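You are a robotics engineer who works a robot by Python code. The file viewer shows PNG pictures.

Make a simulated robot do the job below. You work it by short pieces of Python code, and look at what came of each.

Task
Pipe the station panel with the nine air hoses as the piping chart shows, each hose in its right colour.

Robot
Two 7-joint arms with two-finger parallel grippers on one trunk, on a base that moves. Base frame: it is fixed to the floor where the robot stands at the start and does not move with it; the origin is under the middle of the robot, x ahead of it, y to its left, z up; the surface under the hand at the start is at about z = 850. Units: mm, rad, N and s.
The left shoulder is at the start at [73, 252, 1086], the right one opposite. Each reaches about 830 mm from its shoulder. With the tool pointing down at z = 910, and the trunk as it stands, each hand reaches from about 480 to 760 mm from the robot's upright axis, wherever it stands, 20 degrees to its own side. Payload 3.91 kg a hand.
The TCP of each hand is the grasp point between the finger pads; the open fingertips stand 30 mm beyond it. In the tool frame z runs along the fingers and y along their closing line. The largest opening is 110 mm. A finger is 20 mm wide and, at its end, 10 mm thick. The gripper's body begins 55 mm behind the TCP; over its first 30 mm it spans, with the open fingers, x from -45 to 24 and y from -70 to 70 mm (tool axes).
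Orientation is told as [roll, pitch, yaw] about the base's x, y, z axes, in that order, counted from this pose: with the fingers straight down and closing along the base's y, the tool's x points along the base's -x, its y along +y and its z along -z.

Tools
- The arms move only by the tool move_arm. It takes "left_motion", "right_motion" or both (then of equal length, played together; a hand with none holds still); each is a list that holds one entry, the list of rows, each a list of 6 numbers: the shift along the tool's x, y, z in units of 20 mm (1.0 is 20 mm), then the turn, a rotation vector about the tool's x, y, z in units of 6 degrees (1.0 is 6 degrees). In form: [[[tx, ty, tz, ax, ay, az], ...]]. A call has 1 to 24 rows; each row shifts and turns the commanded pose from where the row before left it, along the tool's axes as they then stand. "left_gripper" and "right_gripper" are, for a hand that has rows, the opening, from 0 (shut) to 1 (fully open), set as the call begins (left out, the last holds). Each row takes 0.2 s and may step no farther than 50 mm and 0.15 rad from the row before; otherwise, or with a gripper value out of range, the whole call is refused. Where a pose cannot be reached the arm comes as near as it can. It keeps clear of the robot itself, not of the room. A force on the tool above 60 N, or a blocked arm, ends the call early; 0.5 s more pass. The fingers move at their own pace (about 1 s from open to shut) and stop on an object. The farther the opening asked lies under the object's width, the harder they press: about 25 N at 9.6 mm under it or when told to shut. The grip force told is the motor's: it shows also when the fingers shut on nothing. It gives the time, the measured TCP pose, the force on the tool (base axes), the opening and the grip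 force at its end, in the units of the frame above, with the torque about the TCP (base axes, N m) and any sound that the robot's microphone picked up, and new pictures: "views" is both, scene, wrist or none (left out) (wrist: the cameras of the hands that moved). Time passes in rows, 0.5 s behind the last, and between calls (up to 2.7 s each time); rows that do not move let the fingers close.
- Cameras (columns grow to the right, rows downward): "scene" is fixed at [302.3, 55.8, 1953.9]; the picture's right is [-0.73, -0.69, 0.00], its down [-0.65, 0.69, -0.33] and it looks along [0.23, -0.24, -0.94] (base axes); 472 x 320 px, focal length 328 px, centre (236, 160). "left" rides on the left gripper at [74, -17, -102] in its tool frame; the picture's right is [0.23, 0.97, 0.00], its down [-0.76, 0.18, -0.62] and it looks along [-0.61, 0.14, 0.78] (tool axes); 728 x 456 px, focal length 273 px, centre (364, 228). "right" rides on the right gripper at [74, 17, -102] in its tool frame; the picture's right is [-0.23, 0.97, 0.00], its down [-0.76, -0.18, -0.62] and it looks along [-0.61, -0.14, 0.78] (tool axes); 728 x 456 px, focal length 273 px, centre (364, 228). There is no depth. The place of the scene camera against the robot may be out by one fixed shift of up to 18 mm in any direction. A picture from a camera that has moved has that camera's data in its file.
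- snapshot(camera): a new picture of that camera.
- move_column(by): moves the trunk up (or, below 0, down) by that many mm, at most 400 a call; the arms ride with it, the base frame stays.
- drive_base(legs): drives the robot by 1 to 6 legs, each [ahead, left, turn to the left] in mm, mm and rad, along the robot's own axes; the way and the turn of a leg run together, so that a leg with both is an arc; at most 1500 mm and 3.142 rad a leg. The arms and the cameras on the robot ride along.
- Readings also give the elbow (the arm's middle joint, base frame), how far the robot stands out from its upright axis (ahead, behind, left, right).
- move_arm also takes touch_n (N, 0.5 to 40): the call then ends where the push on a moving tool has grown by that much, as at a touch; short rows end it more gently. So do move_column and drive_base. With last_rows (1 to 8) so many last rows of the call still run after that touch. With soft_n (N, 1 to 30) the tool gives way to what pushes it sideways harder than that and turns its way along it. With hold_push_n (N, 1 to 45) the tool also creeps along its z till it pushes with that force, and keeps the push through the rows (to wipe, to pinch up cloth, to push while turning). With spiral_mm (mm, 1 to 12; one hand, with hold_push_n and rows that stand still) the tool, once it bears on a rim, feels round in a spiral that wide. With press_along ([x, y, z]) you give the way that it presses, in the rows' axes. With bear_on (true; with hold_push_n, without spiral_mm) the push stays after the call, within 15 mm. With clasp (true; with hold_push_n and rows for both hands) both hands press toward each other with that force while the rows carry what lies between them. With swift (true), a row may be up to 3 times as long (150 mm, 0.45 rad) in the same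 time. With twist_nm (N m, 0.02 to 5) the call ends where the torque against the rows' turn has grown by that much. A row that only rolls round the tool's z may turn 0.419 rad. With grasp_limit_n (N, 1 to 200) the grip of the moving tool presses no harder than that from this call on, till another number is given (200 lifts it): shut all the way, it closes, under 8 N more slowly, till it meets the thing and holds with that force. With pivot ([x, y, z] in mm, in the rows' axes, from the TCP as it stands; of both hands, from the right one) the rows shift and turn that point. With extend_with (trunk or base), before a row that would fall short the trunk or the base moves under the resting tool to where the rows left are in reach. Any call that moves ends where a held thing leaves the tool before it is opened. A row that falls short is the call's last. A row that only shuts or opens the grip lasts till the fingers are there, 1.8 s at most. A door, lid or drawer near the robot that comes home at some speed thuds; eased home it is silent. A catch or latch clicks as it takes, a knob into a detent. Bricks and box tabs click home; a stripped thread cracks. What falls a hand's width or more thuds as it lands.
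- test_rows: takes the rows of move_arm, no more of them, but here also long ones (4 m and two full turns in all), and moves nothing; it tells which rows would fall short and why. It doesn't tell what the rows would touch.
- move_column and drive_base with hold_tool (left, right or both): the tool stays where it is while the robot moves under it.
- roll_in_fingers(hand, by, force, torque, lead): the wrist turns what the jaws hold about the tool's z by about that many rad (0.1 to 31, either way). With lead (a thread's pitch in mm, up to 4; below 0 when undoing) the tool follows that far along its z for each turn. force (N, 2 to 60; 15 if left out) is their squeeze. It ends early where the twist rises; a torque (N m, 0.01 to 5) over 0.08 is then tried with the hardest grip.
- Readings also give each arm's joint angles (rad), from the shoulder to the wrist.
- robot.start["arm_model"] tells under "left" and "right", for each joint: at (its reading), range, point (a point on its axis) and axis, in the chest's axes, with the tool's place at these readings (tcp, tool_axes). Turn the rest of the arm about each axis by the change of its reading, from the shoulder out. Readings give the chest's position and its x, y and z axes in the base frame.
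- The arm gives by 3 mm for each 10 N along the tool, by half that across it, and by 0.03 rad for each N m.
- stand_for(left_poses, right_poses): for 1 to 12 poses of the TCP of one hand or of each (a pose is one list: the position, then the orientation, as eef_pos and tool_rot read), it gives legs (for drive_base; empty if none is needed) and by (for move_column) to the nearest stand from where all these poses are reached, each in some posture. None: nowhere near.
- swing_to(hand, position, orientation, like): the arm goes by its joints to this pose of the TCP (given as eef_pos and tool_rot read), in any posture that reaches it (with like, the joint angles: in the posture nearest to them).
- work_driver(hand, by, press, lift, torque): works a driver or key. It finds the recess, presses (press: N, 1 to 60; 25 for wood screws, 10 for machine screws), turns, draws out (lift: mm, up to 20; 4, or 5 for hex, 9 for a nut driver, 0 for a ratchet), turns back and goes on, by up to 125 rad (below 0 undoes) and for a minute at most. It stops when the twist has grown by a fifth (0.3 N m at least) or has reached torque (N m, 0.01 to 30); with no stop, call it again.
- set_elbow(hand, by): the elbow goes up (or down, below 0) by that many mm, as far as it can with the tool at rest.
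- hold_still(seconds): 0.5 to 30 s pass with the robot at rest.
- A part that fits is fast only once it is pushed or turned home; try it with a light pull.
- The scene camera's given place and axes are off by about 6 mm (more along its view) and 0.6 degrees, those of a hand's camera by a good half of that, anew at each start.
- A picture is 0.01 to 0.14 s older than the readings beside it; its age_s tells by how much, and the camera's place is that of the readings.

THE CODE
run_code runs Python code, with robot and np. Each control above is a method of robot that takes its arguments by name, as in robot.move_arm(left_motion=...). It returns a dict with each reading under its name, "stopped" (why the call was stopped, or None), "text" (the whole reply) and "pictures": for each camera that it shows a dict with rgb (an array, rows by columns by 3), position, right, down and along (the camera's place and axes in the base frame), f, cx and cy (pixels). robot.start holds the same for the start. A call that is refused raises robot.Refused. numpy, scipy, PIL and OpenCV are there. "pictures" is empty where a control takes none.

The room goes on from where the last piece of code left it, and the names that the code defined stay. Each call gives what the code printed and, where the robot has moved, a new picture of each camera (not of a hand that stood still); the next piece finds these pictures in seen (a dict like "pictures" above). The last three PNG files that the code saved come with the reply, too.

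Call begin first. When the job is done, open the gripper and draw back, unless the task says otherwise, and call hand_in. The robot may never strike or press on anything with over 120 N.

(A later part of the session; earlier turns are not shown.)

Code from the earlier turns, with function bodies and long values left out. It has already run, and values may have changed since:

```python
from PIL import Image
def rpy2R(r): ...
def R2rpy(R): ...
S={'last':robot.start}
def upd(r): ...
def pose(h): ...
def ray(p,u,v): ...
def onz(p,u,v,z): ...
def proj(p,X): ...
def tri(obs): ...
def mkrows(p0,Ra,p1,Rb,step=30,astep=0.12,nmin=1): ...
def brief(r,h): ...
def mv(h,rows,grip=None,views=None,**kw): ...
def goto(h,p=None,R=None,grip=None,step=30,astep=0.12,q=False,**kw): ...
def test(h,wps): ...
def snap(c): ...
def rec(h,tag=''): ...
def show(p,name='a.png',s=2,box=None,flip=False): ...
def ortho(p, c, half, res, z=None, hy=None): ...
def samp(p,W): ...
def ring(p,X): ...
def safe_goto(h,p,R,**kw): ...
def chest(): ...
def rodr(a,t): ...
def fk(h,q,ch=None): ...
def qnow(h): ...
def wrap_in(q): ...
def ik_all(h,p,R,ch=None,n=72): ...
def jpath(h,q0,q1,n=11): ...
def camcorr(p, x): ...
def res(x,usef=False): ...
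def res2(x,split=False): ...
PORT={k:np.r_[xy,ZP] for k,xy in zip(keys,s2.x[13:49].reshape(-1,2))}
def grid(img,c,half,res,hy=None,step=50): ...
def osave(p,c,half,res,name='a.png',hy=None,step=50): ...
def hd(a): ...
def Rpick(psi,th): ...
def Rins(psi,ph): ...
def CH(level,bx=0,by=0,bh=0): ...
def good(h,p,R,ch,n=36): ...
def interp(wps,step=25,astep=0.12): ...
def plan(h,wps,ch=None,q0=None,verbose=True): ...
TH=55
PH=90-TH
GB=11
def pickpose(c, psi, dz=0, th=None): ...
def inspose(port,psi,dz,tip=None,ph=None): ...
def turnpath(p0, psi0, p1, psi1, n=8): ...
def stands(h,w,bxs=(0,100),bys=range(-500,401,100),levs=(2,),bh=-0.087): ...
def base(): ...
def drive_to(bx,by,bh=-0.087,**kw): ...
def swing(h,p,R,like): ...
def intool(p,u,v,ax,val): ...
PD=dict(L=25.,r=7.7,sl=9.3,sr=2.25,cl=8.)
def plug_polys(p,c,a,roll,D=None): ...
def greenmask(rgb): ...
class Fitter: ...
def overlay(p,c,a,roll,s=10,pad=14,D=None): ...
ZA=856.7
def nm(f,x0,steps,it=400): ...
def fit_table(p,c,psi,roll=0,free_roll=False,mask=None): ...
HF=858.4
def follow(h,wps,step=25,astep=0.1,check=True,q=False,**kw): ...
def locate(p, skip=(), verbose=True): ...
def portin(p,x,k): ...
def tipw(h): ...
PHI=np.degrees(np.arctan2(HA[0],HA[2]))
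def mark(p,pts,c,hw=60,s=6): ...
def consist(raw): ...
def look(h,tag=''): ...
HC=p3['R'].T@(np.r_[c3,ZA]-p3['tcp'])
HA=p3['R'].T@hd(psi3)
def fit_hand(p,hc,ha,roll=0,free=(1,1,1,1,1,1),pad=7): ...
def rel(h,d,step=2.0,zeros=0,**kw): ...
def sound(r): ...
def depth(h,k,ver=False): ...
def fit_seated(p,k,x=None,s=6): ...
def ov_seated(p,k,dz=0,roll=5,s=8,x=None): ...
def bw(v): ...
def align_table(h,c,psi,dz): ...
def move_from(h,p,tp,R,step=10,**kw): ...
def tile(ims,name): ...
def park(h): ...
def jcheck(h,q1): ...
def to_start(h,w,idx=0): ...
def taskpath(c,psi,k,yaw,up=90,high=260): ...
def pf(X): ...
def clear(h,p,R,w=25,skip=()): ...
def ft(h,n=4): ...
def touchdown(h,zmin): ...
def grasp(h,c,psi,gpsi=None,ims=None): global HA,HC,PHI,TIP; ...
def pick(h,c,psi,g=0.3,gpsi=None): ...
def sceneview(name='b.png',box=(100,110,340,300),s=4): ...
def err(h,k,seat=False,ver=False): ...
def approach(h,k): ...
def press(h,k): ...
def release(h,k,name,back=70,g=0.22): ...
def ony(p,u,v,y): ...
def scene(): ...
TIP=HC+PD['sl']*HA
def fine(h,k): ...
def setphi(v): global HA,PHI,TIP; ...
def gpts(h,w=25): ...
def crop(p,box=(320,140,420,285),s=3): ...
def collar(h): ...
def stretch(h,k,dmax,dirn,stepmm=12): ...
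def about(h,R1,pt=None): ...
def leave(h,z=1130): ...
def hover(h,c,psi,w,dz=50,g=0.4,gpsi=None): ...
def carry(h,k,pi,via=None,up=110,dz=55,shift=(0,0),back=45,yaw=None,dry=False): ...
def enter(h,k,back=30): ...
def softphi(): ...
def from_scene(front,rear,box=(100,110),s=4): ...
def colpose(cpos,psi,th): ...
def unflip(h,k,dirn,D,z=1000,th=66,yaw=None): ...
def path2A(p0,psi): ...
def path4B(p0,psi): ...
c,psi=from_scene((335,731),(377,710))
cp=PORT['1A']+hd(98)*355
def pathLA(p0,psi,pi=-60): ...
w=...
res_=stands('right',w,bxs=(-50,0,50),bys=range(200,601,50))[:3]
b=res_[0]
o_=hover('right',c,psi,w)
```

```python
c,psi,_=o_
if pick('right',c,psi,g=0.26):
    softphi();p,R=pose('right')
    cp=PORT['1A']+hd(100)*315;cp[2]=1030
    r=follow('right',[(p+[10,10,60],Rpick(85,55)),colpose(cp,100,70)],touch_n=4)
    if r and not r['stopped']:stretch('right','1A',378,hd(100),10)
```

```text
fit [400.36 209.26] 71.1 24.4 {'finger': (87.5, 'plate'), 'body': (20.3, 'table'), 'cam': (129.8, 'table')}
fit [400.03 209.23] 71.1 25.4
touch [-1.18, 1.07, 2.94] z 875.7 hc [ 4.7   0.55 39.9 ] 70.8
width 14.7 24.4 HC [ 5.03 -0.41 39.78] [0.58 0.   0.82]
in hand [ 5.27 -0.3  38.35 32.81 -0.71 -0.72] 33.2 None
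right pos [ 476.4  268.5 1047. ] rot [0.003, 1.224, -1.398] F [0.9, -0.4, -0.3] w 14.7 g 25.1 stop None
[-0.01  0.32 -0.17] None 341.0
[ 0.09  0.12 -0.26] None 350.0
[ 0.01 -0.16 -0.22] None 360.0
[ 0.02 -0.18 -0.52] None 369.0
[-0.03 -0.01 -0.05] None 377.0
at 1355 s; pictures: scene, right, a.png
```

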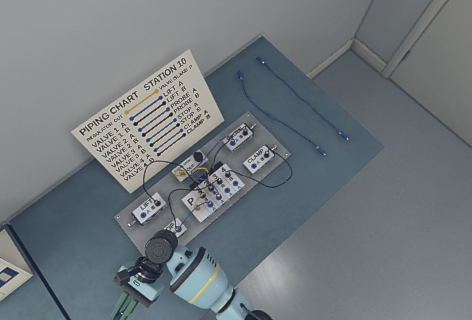

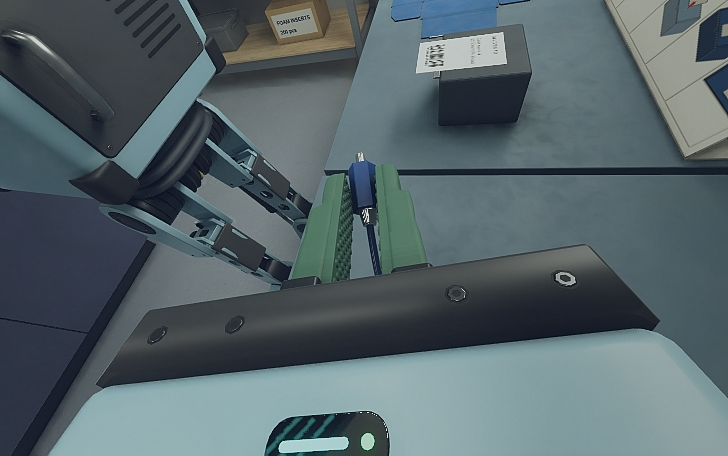

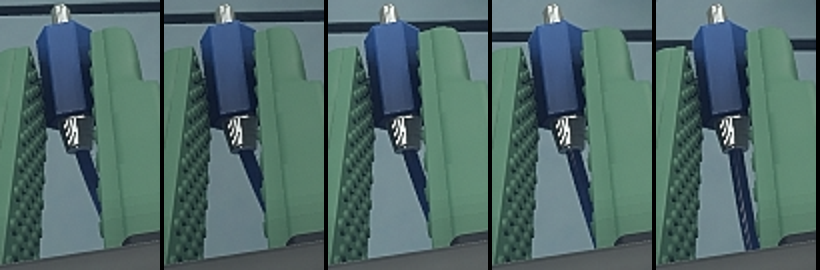

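```python
p=look('right');print(fit_hand(p,HC,HA)[:2])
HC=np.array([5.0,-0.4,39.7]);setphi(34.7)
p,R=pose('right');psi=np.degrees(np.arctan2(R[1,2],R[0,2]))
pi=-70;S['pi']=pi
p1,R1=inspose(PORT['LIFTA']-hd(pi)*70,pi,150,TIP,PHI)
w=turnpath(p-hd(psi)*45+[0,0,30],psi,p1,pi-(psi-180));w[-1]=(p1,R1)
w.append(inspose(PORT['LIFTA']-hd(pi)*35,pi,50,TIP,PHI))
print(clear('right',*inspose(PORT['LIFTA'],pi,-9.4),25))
follow('right',w,touch_n=5)
p=look('right');show(p,'c.png',2,(0,0,728,300),flip=True);sceneview()
```

```text
(array([ 5.18, -0.3 , 38.68, 32.95, -0.09,  1.73]), np.float64(38.07472841036609))
{'finger': (4.9, 'LIFT'), 'body': (67.7, 'STOP'), 'cam': (92.9, 'table')}
right pos [641.8 185.7 986.2] rot [0.003, -0.604, -1.216] F [1.4, 0.7, -0.2] w 14.7 g 25.2 stop None
at 1369 s; pictures: scene, right, c.png, b.png
```

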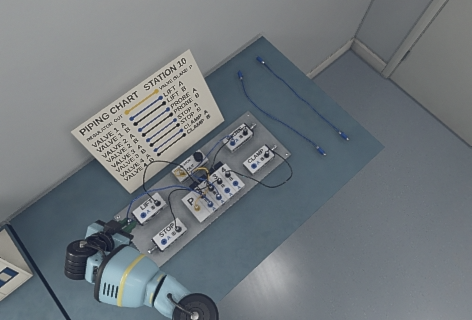

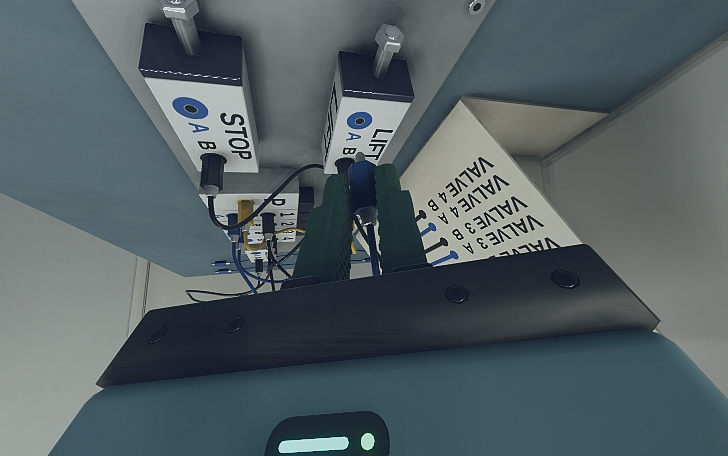

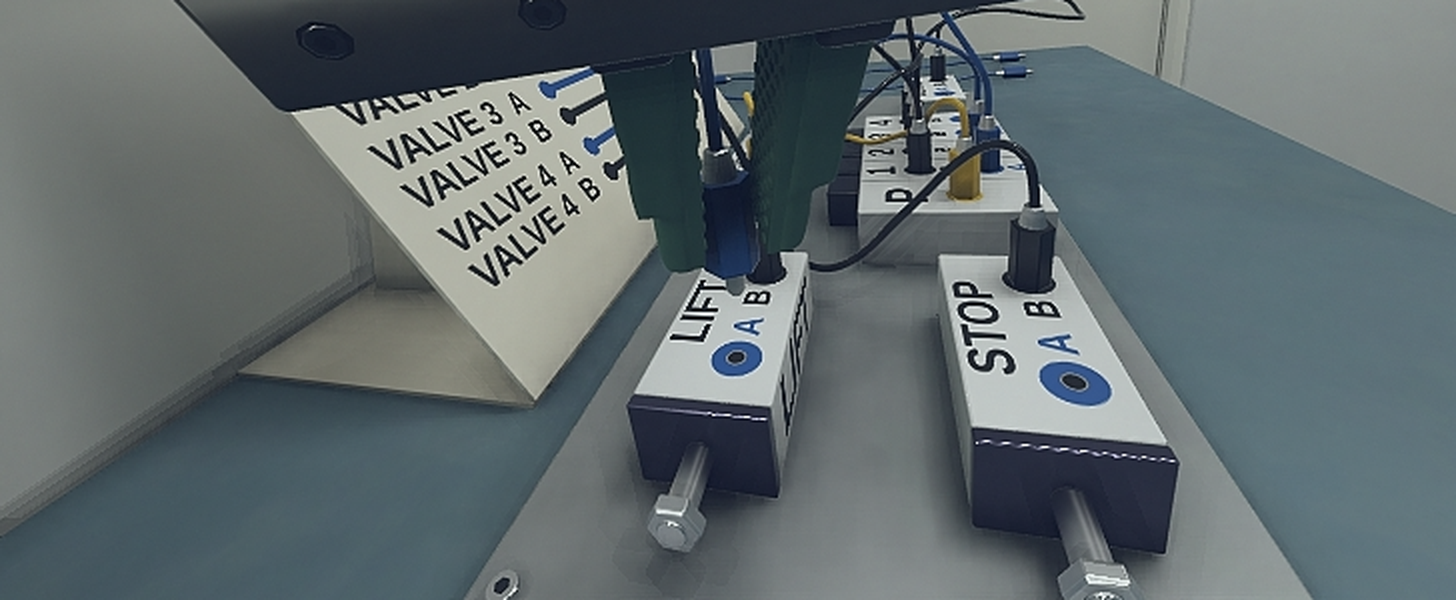

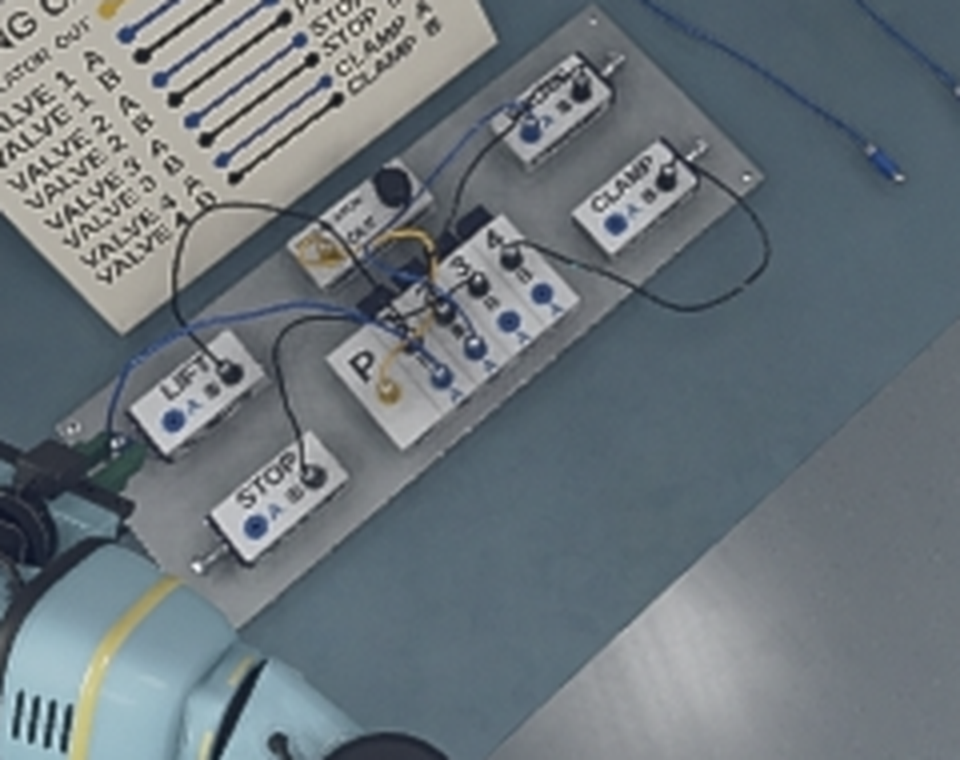

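```python
HC=np.array([5.1,-0.4,39.2]);setphi(34.2)
if enter('right','LIFTA',back=15) and press('right','LIFTA'):
    release('right','LIFTA','B1',g=0.22);leave('right')
    sceneview()
```

```text
rings ['STOPA', 'LIFTA'] d [-0.54  1.58 -0.35] rot [-0.0003, -0.0002, 0.0] rms 0.0
rings ['STOPA', 'LIFTA'] d [0.44 0.83 0.08] rot [-0.0, -0.0001, -0.0001] rms 0.0
d [-0.83  0.12 14.97]
rings ['STOPA', 'LIFTA'] d [ 0.08  0.82 -0.23] rot [-0.0002, -0.0006, -0.0005] rms 0.01
d [ 0.18 -0.09  5.91]
dz -10.9 F [-0.73 -0.37  5.69] d [-0.14 -0.44 -3.53] [] 
dz -8 F [-2.24 -1.31  9.77] d [ 0.94  1.2  -8.17] ['heard: snap'] 
dz -3 F [-1.98 -2.11 16.27] d [ 0.95  1.38 -8.4 ] [] 
unloaded [ 1.44 -1.67  1.15] [ 0.82  1.24 -8.27]
right pos [640.6 190.6 986.2] rot [0.001, -0.598, -1.223] F [1.1, -1.0, 0.0] w 24.8 g 0.0 stop None
right pos [ 609.2  276.1 1129.7] rot [0.001, -0.598, -1.223] F [0.4, -0.5, 0.1] w 24.8 g 0.0 stop None
at 1399 s; pictures: scene, right, a.png, b.png
```

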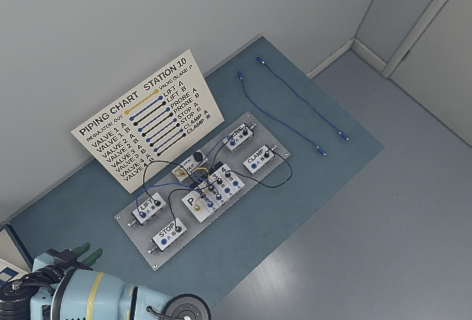

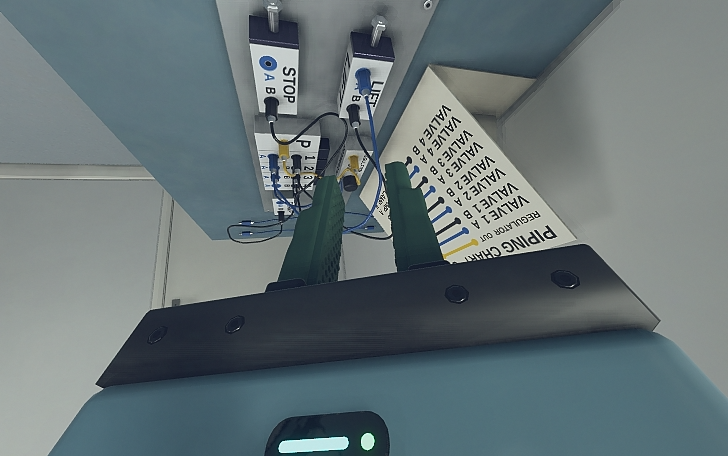

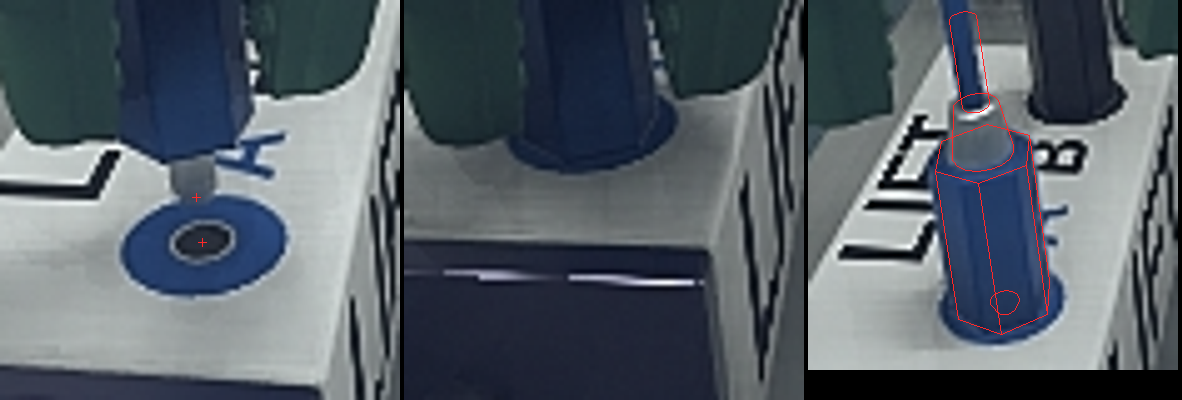

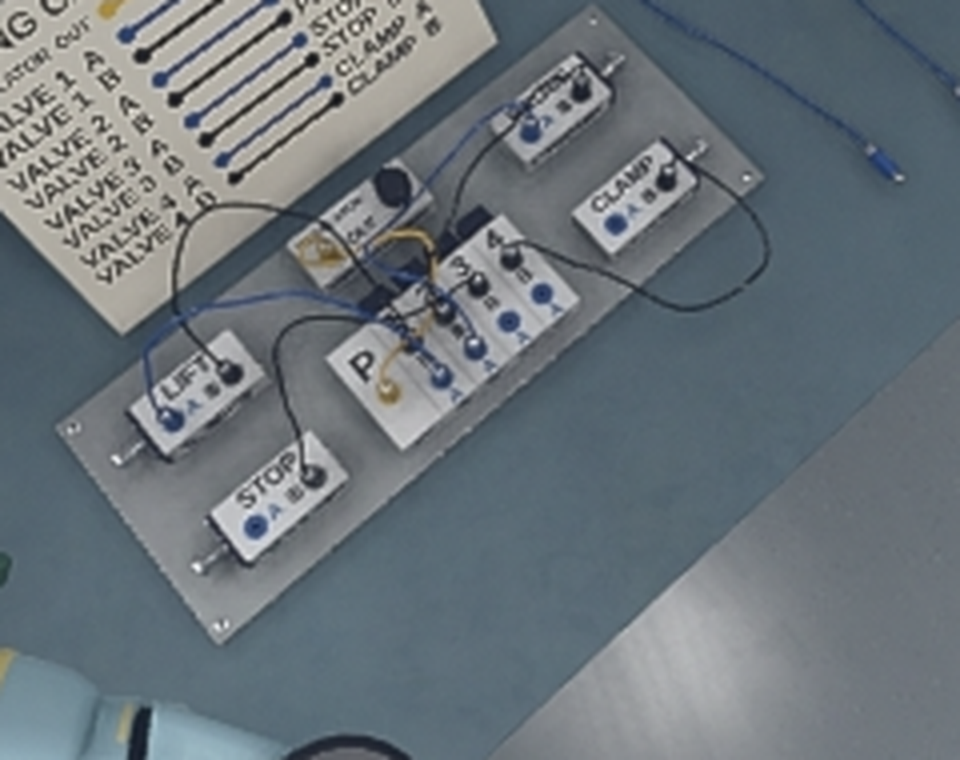

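```python
c=[828,-484];psi=-35
def path3A(p0,psi):
    return turnpath(p0,psi,np.array([600,-490,1070.]),100-(psi+180))+[(np.array([470,-380,1110.]),Rins(55,35)),(np.array([440,-230,1090.]),Rins(15,35)),inspose(PORT['3A']-hd(-5)*45,-5,70,TIP,PHI)]
w=[pickpose(c,psi,200),pickpose(c,psi)]+path3A(pickpose(c,psi,100)[0]+[-60,0,0],psi)+[inspose(PORT['3A'],-5,-9)]
res_=stands('right',w,bxs=(80,110),bys=range(-400,101,50))[:3];print(res_,clear('right',*inspose(PORT['3A'],-5,-9.4),21),clear('right',*pickpose(c,psi),30))
b=res_[0]
p,R=pose('right');follow('right',[(np.array([420,300,1160.]),R)],q=True)
park('right');drive_to(0,b[3]);drive_to(b[2],b[3],touch_n=10)
o_=hover('right',c,psi,w)
```

```text
[] {'finger': (4.9, 'island'), 'body': (60.0, 'plug2A'), 'cam': (92.9, 'table')} {'finger': (51.3, 'wall'), 'body': (20.3, 'table'), 'cam': (108.9, 'wall')}
Traceback (most recent call last):
  File "code111", line 7, in <module>
    b=res_[0]
      ~~~~^^^
IndexError: list index out of range
at 1399 s; pictures: none, as the robot has not moved
```

```python
w1=[pickpose(c,psi,200),pickpose(c,psi)]+path3A(pickpose(c,psi,100)[0]+[-60,0,0],psi)[:-1]
w2=w[-3:]
r1=stands('right',w1,bxs=(80,110),bys=range(-400,101,50))[:4];print(r1)
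print(stands('right',w2,bxs=(0,40,80,110),bys=range(-400,101,50))[:6])
print(stands('right',w[:12],bxs=(80,110),bys=range(-400,101,50))[:4])
```

```text
[]
[(np.float64(0.42), 2, 0, -100, [1.3, 0.6, -1.1, 2.1, -2.3, 1.6, -2.2]), (np.float64(0.37), 2, 0, -50, [1.1, 0.7, -0.9, 2.1, -2.3, 1.6, -2.3]), (np.float64(0.36), 2, 40, -150, [1.5, 0.5, -1.4, 2.2, -2.3, 1.5, -1.9]), (np.float64(0.35), 2, 0, 0, [0.9, 0.7, -0.7, 2.2, -2.3, 1.6, -2.5]), (np.float64(0.35), 2, 0, 100, [0.9, 1.0, -0.6, 2.1, 1.0, -1.4, 0.5]), (np.float64(0.34), 2, 0, 50, [1.0, 1.0, -0.8, 2.2, -2.2, 1.4, -2.5])]
[]
at 1399 s; pictures: none, as the robot has not moved
```

```python
for by in(-300,-200,-100,0,100,200):
    ch=CH(2,110+by*0.087,by,-0.087);print(by,[ (lambda m:round(m.max(),2) if len(m) else None)(good('right',*x,ch,72)[1]) for x in w[:12]])
    plan('right',w[:12],ch)
```

```text
-300 [None, None, np.float64(0.46), np.float64(0.48), np.float64(0.51), np.float64(0.54), np.float64(0.58), np.float64(0.63), np.float64(0.65), np.float64(0.7), np.float64(0.78), np.float64(0.34)]
no ik at 0 34 [ 798.86 -463.6  1075.61]
-200 [np.float64(0.6), None, np.float64(0.73), np.float64(0.73), np.float64(0.7), np.float64(0.67), np.float64(0.66), np.float64(0.63), np.float64(0.64), np.float64(0.64), np.float64(0.67), np.float64(0.27)]
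no ik at 6 34 [ 798.86 -463.6   904.18]
-100 [np.float64(0.82), None, np.float64(0.87), np.float64(0.81), np.float64(0.75), np.float64(0.7), np.float64(0.66), np.float64(0.62), np.float64(0.59), np.float64(0.54), np.float64(0.55), np.float64(0.32)]
no ik at 7 34 [ 798.86 -463.6   875.61]
0 [np.float64(0.91), None, np.float64(1.03), np.float64(0.9), np.float64(0.84), np.float64(0.75), np.float64(0.68), np.float64(0.61), np.float64(0.51), np.float64(0.41), np.float64(0.33), np.float64(0.46)]
no ik at 7 34 [ 798.86 -463.6   875.61]
100 [np.float64(0.72), None, np.float64(1.01), np.float64(1.0), np.float64(0.92), np.float64(0.79), np.float64(0.58), None, None, None, None, np.float64(0.7)]
no ik at 5 34 [ 798.86 -463.6   932.75]
200 [None, None, np.float64(0.66), np.float64(0.63), np.float64(0.45), None, None, None, None, None, None, np.float64(0.79)]
no ik at 0 34 [ 798.86 -463.6  1075.61]
at 1399 s; pictures: none, as the robot has not moved
```

```python
r1=stands('right',w[:11],bxs=(80,100),bys=range(-300,101,50),levs=(1,))[:4];print(r1)
p,R=pose('right');follow('right',[(np.array([420,300,1160.]),R)],q=True)
park('right');drive_to(0,-120);drive_to(95,-120,touch_n=10)
for h in('left','right'):
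    p,R=pose(h);follow(h,[(p+[0,0,70],R)],q=True)
upd(robot.move_column(by=-80));print(chest()[0],pose('left')[0],pose('right')[0],S['last']['stands out'])
o_=hover('right',c,psi,w[:11])
```

```text
[(np.float64(0.51), 1, 100, -200, [2.1, 0.3, -1.8, 1.2, 0.8, -1.3, -1.6]), (np.float64(0.5), 1, 100, -250, [2.1, 0.2, -1.7, 1.1, 0.8, -1.4, -1.6]), (np.float64(0.48), 1, 80, -200, [2.1, 0.3, -1.7, 1.1, 0.7, -1.3, -1.7]), (np.float64(0.48), 1, 100, -150, [2.1, 0.4, -1.8, 1.3, 0.8, -1.3, -1.6])]
base [  -4.6  -118.5    -0.09] None
base [  84.2  -114.7    -0.09] None
[ 117.7 -120.4 1178.6] [ 446.1  281.8 1157.3] [ 378.5 -577.6 1117.5] [388.0, 280.0, 622.0, 645.0]
0.43 [ 2.12  0.49 -1.78  1.22  0.78 -1.25 -1.69] -> [ 2.27  0.9  -1.9   1.24  2.38 -1.52 -1.55]
0.38 [ 2.22  0.46 -1.97  1.22 -2.25  1.17  1.53] -> [ 2.34  0.88 -2.02  1.24 -0.69  1.49  1.55]
0.29 [ 1.41 -0.12  0.01  1.22 -0.55 -1.37 -2.71] -> [ 2.27  0.9  -1.9   1.24  2.38 -1.52 -1.55]
lowest on way 1058.0
right pos [ 798.9 -464.3 1073.9] rot [0.007, 0.956, 2.536] F [0.5, -0.2, -0.1] w 24.8 g 0.0 stop None
[ 2.09  0.49 -1.74  1.22  0.75 -1.26 -1.71]
[ 824.7 -483.7] -32.13625877206981 19.302753286565956
at 1428 s; pictures: scene, right, left, a.png
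```

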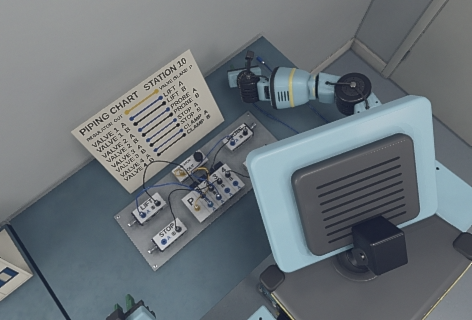

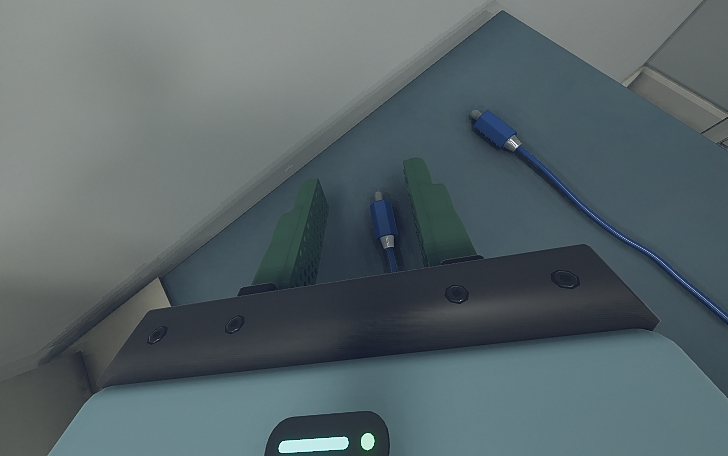

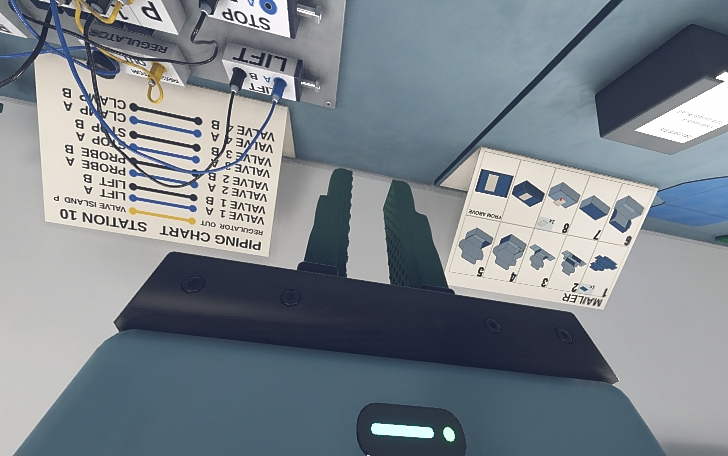

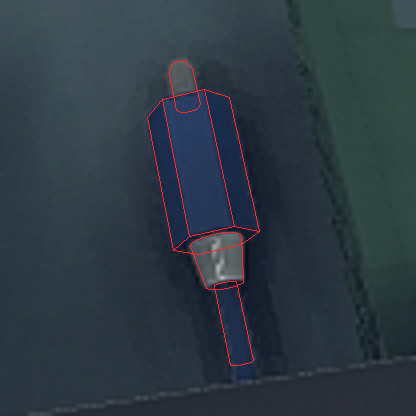

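```python
c,psi,_=o_
if pick('right',c,psi,g=0.28):
    softphi();p,R=pose('right');psi=np.degrees(np.arctan2(R[1,2],R[0,2]))
    w=path3A(np.r_[p[:2]+[-50,-15],980],psi);S['pi']=-5
    r=follow('right',w[:-3]+[(np.array([540,-440,1090.]),Rins(75,35))],touch_n=6)
    if r and not r['stopped']:
        r=upd(robot.move_column(by=80,hold_tool='right'));print(r['stopped'],chest()[0],pose('right')[0])
        drive_to(0,-50,hold_tool='right');print(pose('right')[0],qnow('right'))
        plan('right',[pose('right')]+w[-3:]+[inspose(PORT['3A'],-5,-9)])
        follow('right',w[-3:],touch_n=6)
    p=look('right');show(p,'c.png',2,(0,0,728,300),flip=True);sceneview(box=(140,90,380,250))
```

```text
fit [ 824.65 -483.75] -32.3 19.3 {'finger': (55.7, 'wall'), 'body': (20.3, 'table'), 'cam': (113.3, 'wall')}
fit [ 825.87 -483.73] -32.6 19.2
touch [0.2, -0.42, 1.47] z 875.5 hc [ 5.07  0.6  40.47] -32.3
width 14.7 24.8 HC [ 4.52 -0.71 39.09] [ 0.58 -0.02  0.82]
in hand [ 4.27 -0.8  39.89 36.25 -0.44  0.25] 22.4 None
right pos [ 541.6 -440.7 1090.9] rot [0.002, -0.613, 1.314] F [0.0, -0.5, -0.2] w 14.6 g 25.0 stop None
None [  68.6 -117.1 1259.3] [ 541.6 -441.8 1091.1]
base [ -7.5  -55.3   -0.08] None
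[ 542.4 -440.8 1092.4] [ 1.6   0.8  -1.42  0.99  2.05 -1.4  -1.27]
0.35 [ 1.71  0.8  -1.64  0.98  2.2  -1.34 -1.31] -> [ 1.3   0.22 -1.6   1.53  0.58 -1.33  1.44]
right pos [ 459.5 -101.7 1006.2] rot [0.005, -0.616, -0.093] F [0.6, -0.2, -0.9] w 14.6 g 25.5 stop None
at 1478 s; pictures: scene, right, left, a.png, c.png, b.png
```

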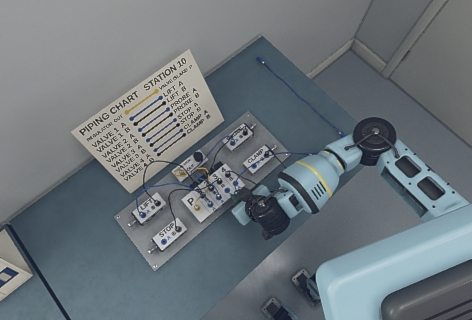

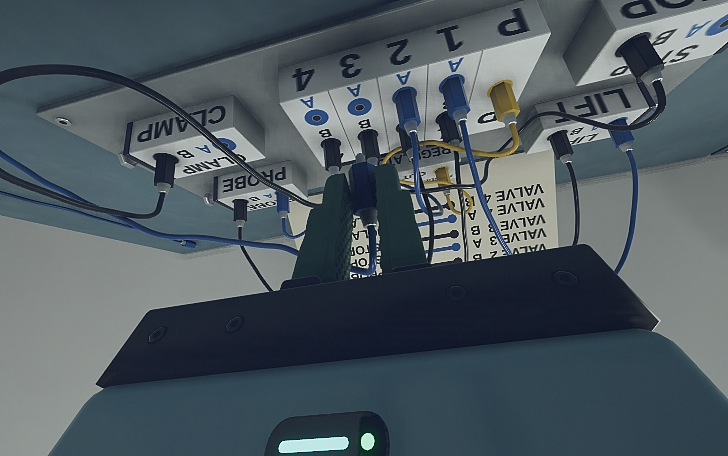

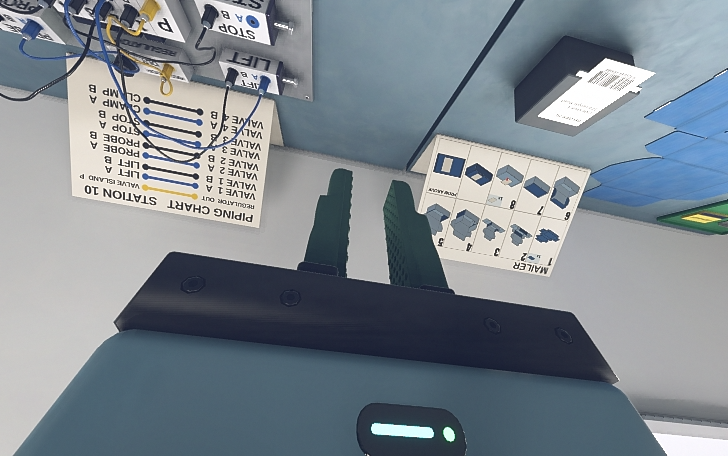

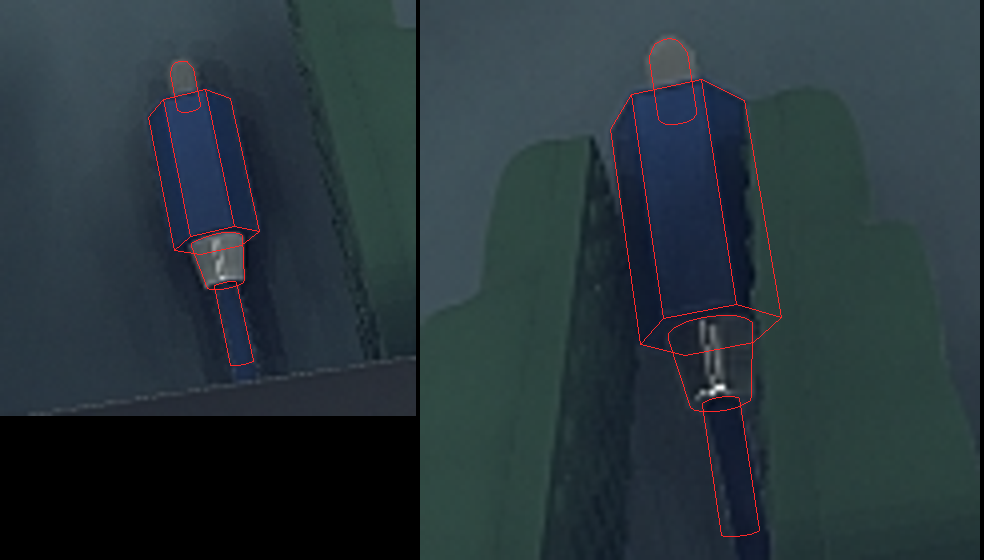

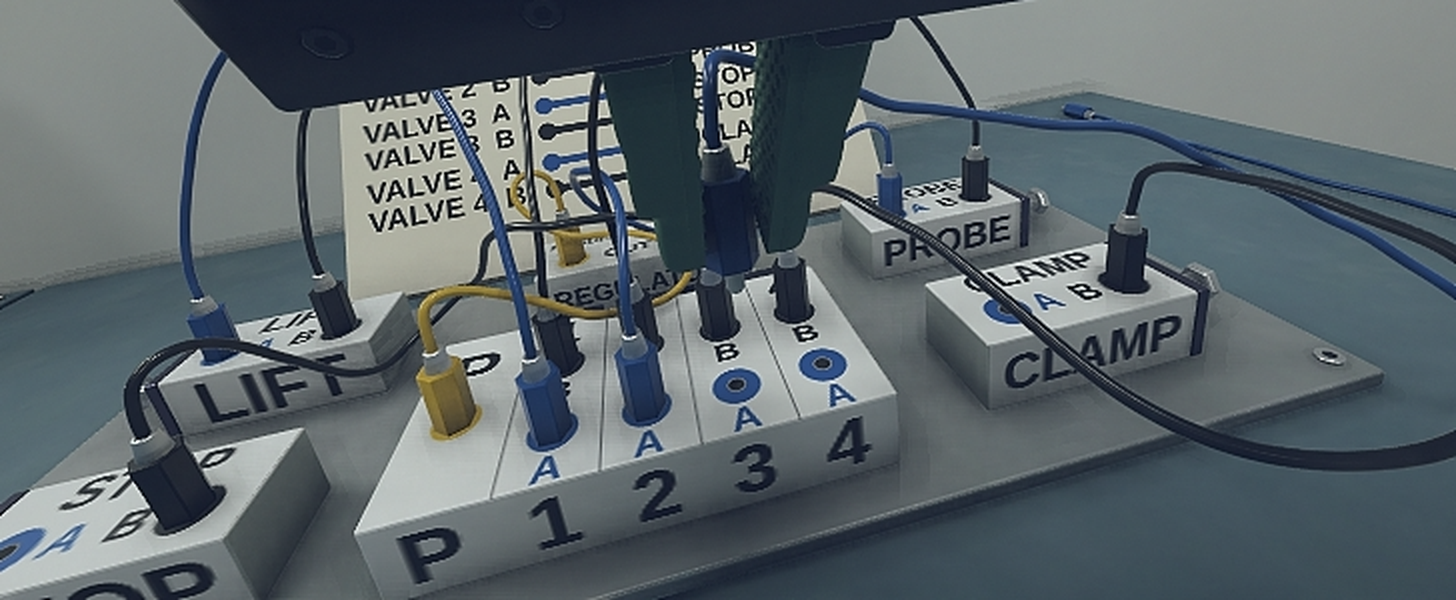

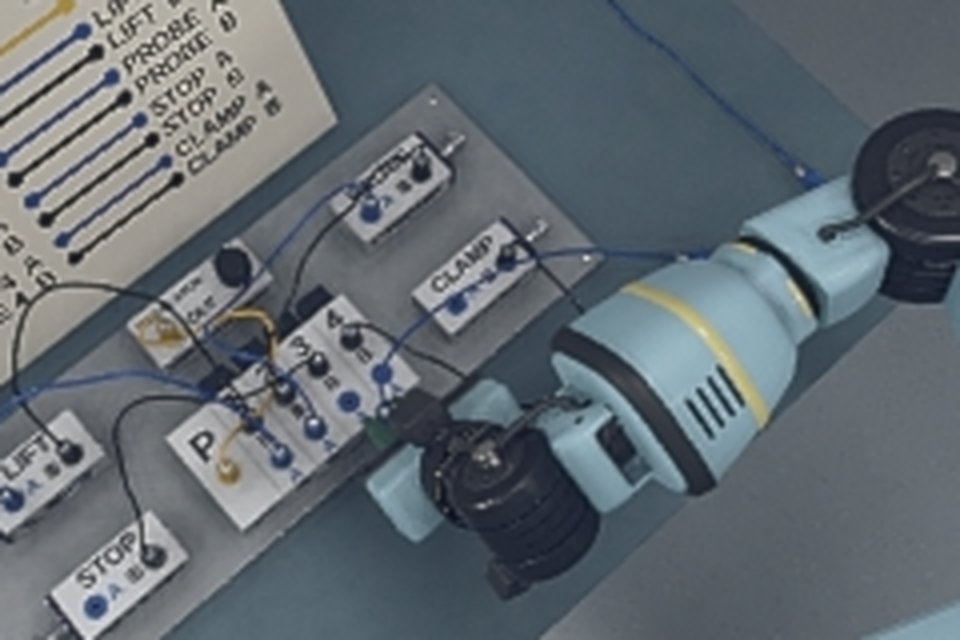

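```python
if enter('right','3A',back=20) and press('right','3A'):
    release('right','3A','B3',g=0.19);leave('right');park('right')
    sceneview(box=(180,90,380,230),s=5)
```

```text
rings ['3A', '4A', 'CLAMPA'] d [-0.66  0.34  0.4 ] rot [-0.0003, 0.0002, 0.0004] rms 0.01
rings ['3A', '4A', 'CLAMPA'] d [ 0.27 -0.66 -0.25] rot [0.0008, -0.0001, -0.0009] rms 0.02
d [-1.17  0.61 13.43]
rings ['3A', '4A', 'CLAMPA'] d [-0.52 -0.12 -0.39] rot [0.0005, -0.0003, -0.0002] rms 0.01
d [0.07 0.08 5.07]
dz -10.1 F [ 2.39 -0.07  3.39] d [ 0.8  -0.45 -2.59] [] 
dz -8 F [-0.16 -1.63  9.08] d [ 0.8  -0.38 -7.95] [] 
dz -3 F [-1.03 -2.24 10.23] d [ 0.86 -0.42 -9.85] ['heard: snap'] 
dz -3 F [-1.05 -4.3  16.58] d [ 0.76 -0.35 -9.75] [] 
unloaded [ 1.3  -1.8   1.91] [ 0.12 -0.07 -9.42]
right pos [ 462.9 -102.5  982.1] rot [-0.006, -0.617, -0.081] F [-0.3, 0.0, 0.1] w 20.6 g 0.1 stop None
right pos [ 374.3  -94.7 1132.7] rot [-0.006, -0.617, -0.081] F [0.6, 1.1, 0.8] w 20.6 g 0.1 stop None
NOT RUN 0 right hand would fall short: row 6, 7, 8, 9, 10 (row 6: joint 4 at its end (1 is at the shoulder); short by 38.0 mm and 0.0 rad; another posture of the arm reaches the last pose; with extend_with the robot looks for a place from which the rows are in reach)
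right pos [ 286.6 -511.4 1160.2] rot [0.002, -0.784, 0.093] F [-0.2, 0.0, -0.3] w 20.6 g 0.0 stop None
[ 1.66  1.92 -1.41  2.42  1.4  -0.91  0.4 ]
at 1516 s; pictures: scene, right, a.png, b.png
```

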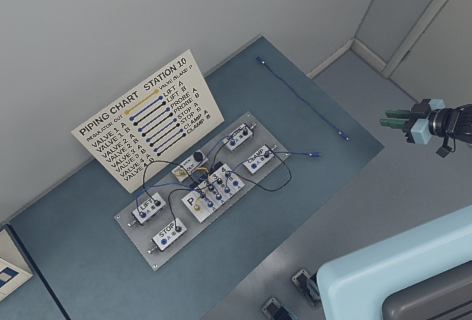

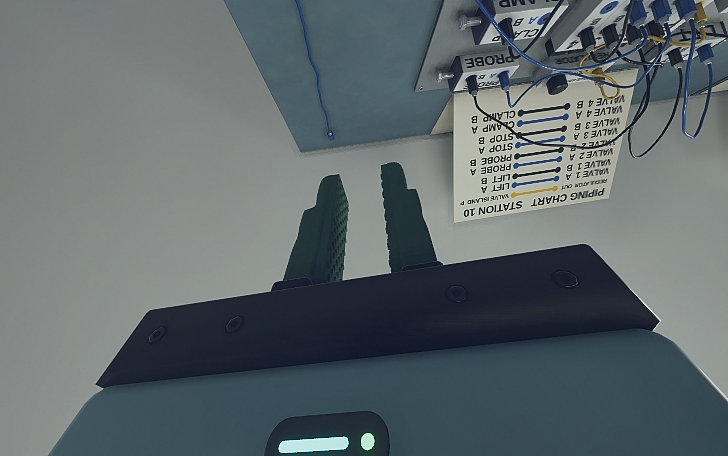

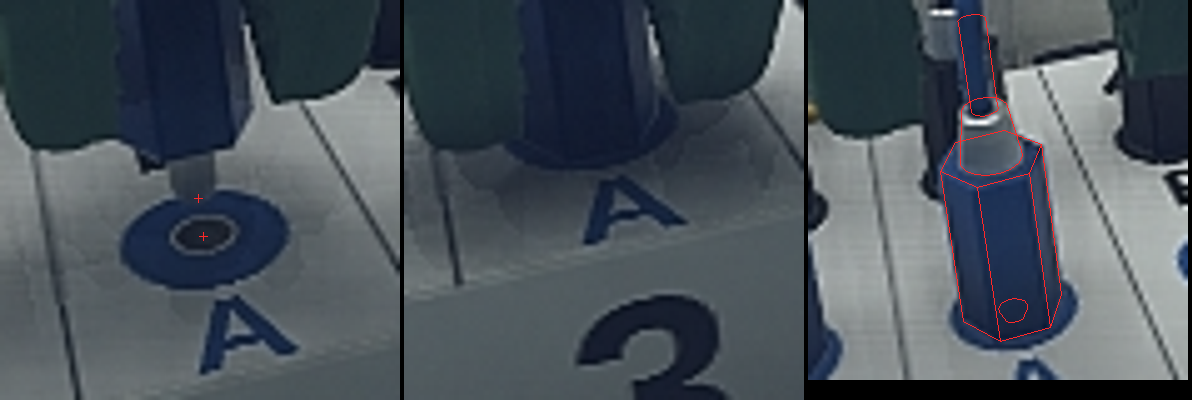

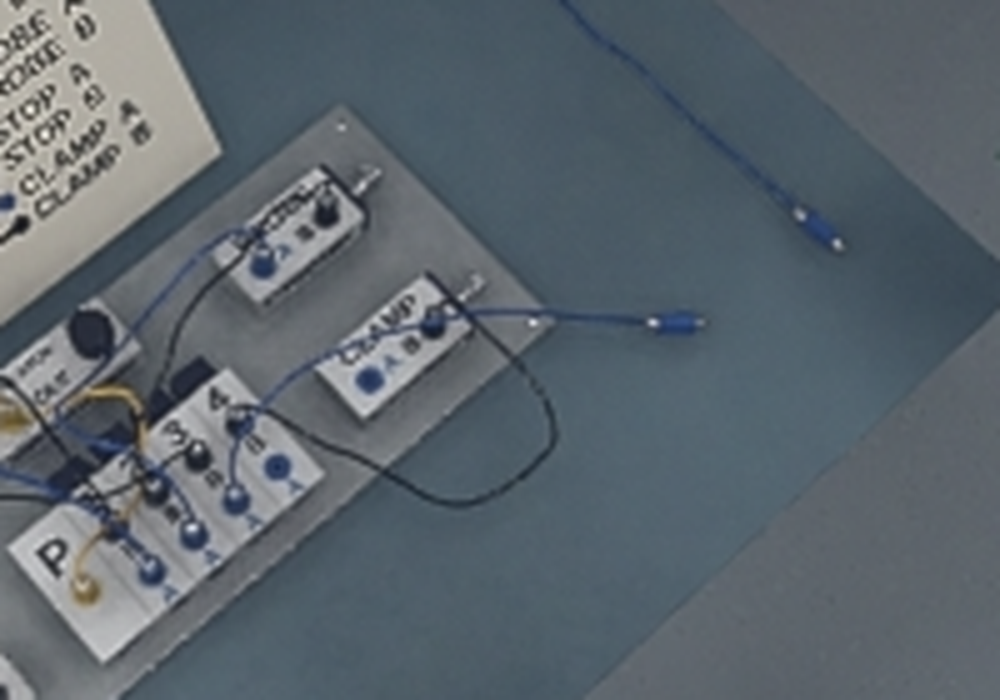

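```python
sceneview()
```

```text
at 1516 s; pictures: b.png
```

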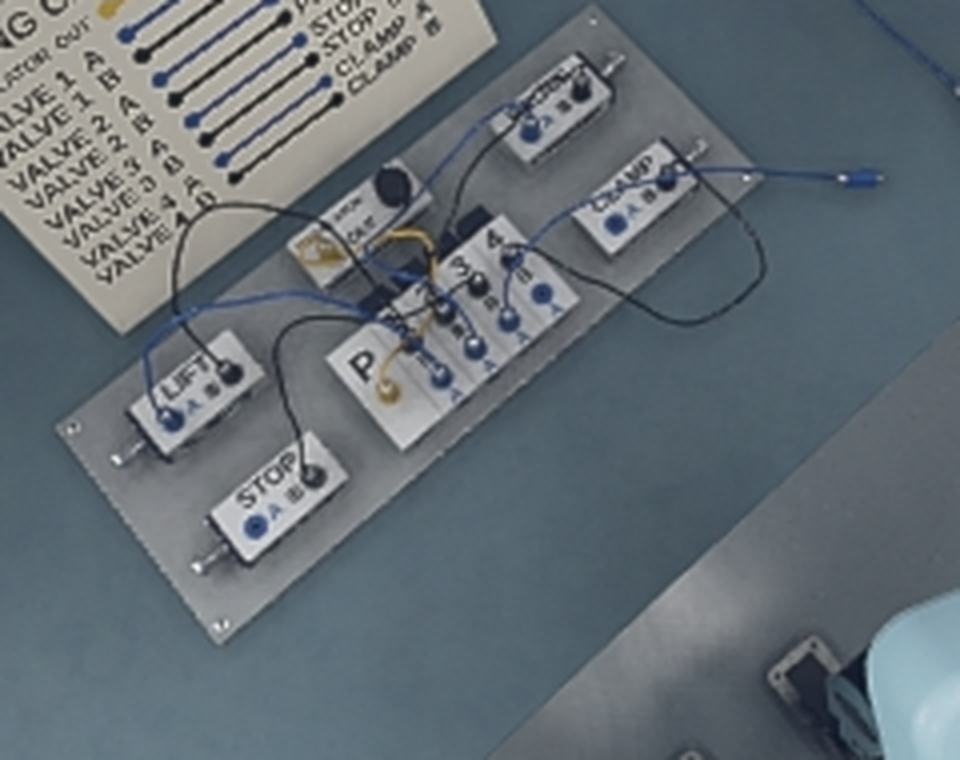

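```python
c,psi=from_scene((698,323),(650,323),box=(180,90),s=5); c=c+[4,3];print(c,psi,TH,PH,TIP,PHI)
def pathSA(p0,psi,pi=-45,n=None):
    w=turnpath(p0,psi,np.array([370,-290,1060.]),35-(psi+180))+[(np.array([320,-150,1050.]),Rins(12,35)),(np.array([330,0,1040.]),Rins(-20,35)),(np.array([410,110,1030.]),Rins(pi,35)),inspose(PORT['STOPA']-hd(pi)*45,pi,55,TIP,PHI)]
    return w
h='left'
print(clear(h,*pickpose(c,psi),33))
p0=pickpose(c+np.array([10,25]),psi,100)[0]
wfull=[pickpose(c,psi,260),pickpose(c,psi)]+pathSA(p0,psi)+[inspose(PORT['STOPA'],-45,-9,TIP,PHI)]
for b in stands(h,wfull,bxs=(-150,-100,-50,0),bys=range(-600,-99,100))[:6]:print(b)
w1=wfull[:12]
print('first part')
for b in stands(h,w1,bxs=(-150,-100,-50,0),bys=range(-600,-99,100))[:6]:print(b)
for pi in (-5,-25,-45,-60):print(pi,clear(h,*inspose(PORT['STOPA'],pi,-9.4,TIP,PHI),24))
```

```text
[ 384.78 -432.45] -136.56807882214997 55 35 [ 9.84 -0.75 47.15] 35.37417915685864
{'finger': (45.2, 'plate'), 'body': (-2.2, 'plugCLAMPB'), 'cam': (102.0, 'plugCLAMPB')}
first part
(np.float64(0.04), 2, 0, -600, [1.7, 0.8, -1.7, 1.3, 2.6, -1.7, 1.4])
-5 {'finger': (4.5, 'STOP'), 'body': (60.7, 'plugSTOPB'), 'cam': (91.6, 'table')}
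-25 {'finger': (4.5, 'STOP'), 'body': (71.0, 'plugSTOPB'), 'cam': (91.6, 'table')}
-45 {'finger': (4.5, 'STOP'), 'body': (77.4, 'STOP'), 'cam': (91.6, 'table')}
-60 {'finger': (4.5, 'STOP'), 'body': (76.8, 'STOP'), 'cam': (91.6, 'table')}
at 1516 s; pictures: none, as the robot has not moved
```

```python
print(HF,GB,ZA,PD)
def vpose(cf,psi,z,th=15):
    R=Rpick(psi,th);F=np.array([cf[0],cf[1],z])-hd(psi)*GB
    return F-30*R[:,2],R
def arcpts(a0,a1,D=365,z=1000,n=6):
    return [vpose(PORT['3A']+hd(a)*D,a,z) for a in np.linspace(a0,a1,n)]
wA=[vpose(c,psi,1080),vpose(c,psi,853),vpose(c,psi,1000)]+arcpts(-140,-180,n=3)
wB=arcpts(-180,-245,n=4)+[vpose(PORT['3A']+hd(115)*365,115,853),vpose(PORT['3A']+hd(115)*365,115,1050)]
print(clear('right',*wA[1],33),clear('left',*wB[-2],33))
for hh in ('left','right'):
    print(hh)
    for w_ in (wA,wB,wA+wB):
        print([b[:4] for b in stands(hh,w_,bxs=(-400,-300,-200),bys=range(-600,301,150))[:5]])
```

```text
858.4 11 856.7 {'L': 25.8, 'r': 7.7, 'sl': 9.4, 'sr': 2.2, 'cl': 8}
{'finger': (77.0, 'plate'), 'body': (71.2, 'plate'), 'cam': (132.8, 'table')} {'finger': (104.1, 'plate'), 'body': (73.5, 'table'), 'cam': (132.8, 'table')}
left
[]
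[(np.float64(0.39), 2, -200, 0), (np.float64(0.38), 2, -200, -150)]
[]
right
[]
[(np.float64(0.38), 2, -200, 300)]
[]
at 1516 s; pictures: none, as the robot has not moved
```

```python
wA1=[vpose(c,psi,1080),vpose(c,psi,853),vpose(c,psi,1000)]+arcpts(-130,-150,n=2,D=355)
wA2=arcpts(-150,-210,n=4,D=355)
wA3=arcpts(-210,-245,n=3,D=360)+wB[-2:]
for hh in ('left','right'):
    print(hh)
    for w_ in (wA1,wA2,wA3):
        print([(float(b[0]),)+b[2:] for b in stands(hh,w_,bxs=(-300,-200,-100),bys=range(-750,451,150))[:4]])
```

```text
left
[(0.52, -100, -600, [2.0, 0.6, -2.0, 1.2, -1.0, 1.5, -1.8]), (0.47, -100, -450, [1.9, 0.2, -1.9, 1.1, -1.0, 1.4, -1.6]), (0.41, -100, -750, [2.0, 0.7, -2.1, 1.0, -1.0, 1.6, -2.1])]
[(0.44, -200, -300, [1.8, 0.4, -1.9, 1.5, 2.0, -1.3, 1.6]), (0.43, -300, -300, [1.7, 0.1, -1.8, 0.8, 2.0, -1.5, 1.2]), (0.41, -100, -600, [-0.7, 2.2, 0.5, 1.9, 2.1, -1.1, 1.1]), (0.39, -300, -450, [1.8, 0.4, -2.0, 1.0, 2.1, -1.5, 1.1])]
[(0.43, -100, 0, [1.9, 0.4, -2.0, 2.0, 1.9, -1.3, 1.0]), (0.41, -200, 0, [1.9, 0.3, -2.0, 1.6, 2.0, -1.4, 0.7]), (0.4, -100, 150, [1.6, 0.0, -1.6, 1.6, 1.8, -1.6, 1.1]), (0.39, -200, -150, [1.9, 0.7, -2.0, 1.7, 1.8, -1.5, 0.5])]
right
[(0.42, -100, -150, [2.0, 0.4, -2.1, 1.2, 2.0, -1.6, -0.2]), (0.4, -100, 0, [2.0, 0.6, -2.1, 1.2, 1.9, -1.6, -0.4]), (0.34, -100, 150, [2.0, 0.8, -2.1, 0.8, 1.7, -1.6, -0.8])]
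[(0.45, -300, 150, [1.8, 0.6, -2.1, 0.9, 1.9, -1.5, -0.3]), (0.45, -200, 150, [1.9, 0.9, -2.0, 1.5, 1.7, -1.6, -0.0]), (0.41, -200, 300, [1.9, 1.0, -2.1, 1.2, 1.7, -1.6, -0.5]), (0.41, -100, 0, [1.9, 0.8, -2.0, 2.0, 1.8, -1.5, 0.5])]
[(0.53, -200, 450, [1.9, 1.0, -1.9, 1.6, -1.3, 1.5, -2.1]), (0.48, -100, 450, [1.9, 1.3, -1.9, 2.0, -1.4, 1.5, -2.0]), (0.39, -200, 300, [1.8, 0.7, -1.9, 1.7, -1.2, 1.4, -1.8]), (0.39, -100, 300, [1.4, 0.9, -1.4, 2.1, -1.5, 1.6, -1.5])]
at 1516 s; pictures: none, as the robot has not moved
```

```python
h='right'
drive_to(-100,-150)
o=plan(h,wA1);print(qnow(h))
ok=to_start(h,wA1)
if ok:
    r=follow(h,[vpose(c,psi,915)],grip=0.35,touch_n=6)
    p=look(h);c1,psi1,f=fit_table(p,c,psi);c1,psi1,f=fit_table(p,c1,psi1);print(c1,psi1,f)
    Image.fromarray(overlay(p,np.r_[c1,ZA],hd(psi1),0,s=4)).save('a.png')
```

```text
base [-115.4 -148.1   -0.1] None
0.42 [ 2.04  0.36 -2.14  1.16  2.01 -1.58 -0.2 ] -> [ 1.87  0.39 -1.93  1.84  1.85 -1.44  0.75]
[ 1.66  1.92 -1.41  2.42  1.4  -0.91  0.4 ]
0.42 [ 2.04  0.36 -2.14  1.16  2.01 -1.58 -0.2 ] -> [ 1.87  0.39 -1.93  1.84  1.85 -1.44  0.75]
lowest on way 1040.0
right pos [ 397.3 -419.8 1108.7] rot [-0.001, 0.263, 0.759] F [0.9, -0.3, 0.3] w 20.6 g 0.0 stop None
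[ 1.99  0.39 -2.05  1.16  1.93 -1.63 -0.18]
right pos [ 399.3 -418.8  944.6] rot [-0.001, 0.265, 0.759] F [0.2, 0.3, -0.5] w 38.4 g 0.0 stop None
[ 386.69 -430.53] -134.8828221716825 20.738802674837192
at 1529 s; pictures: scene, right, left, a.png
```

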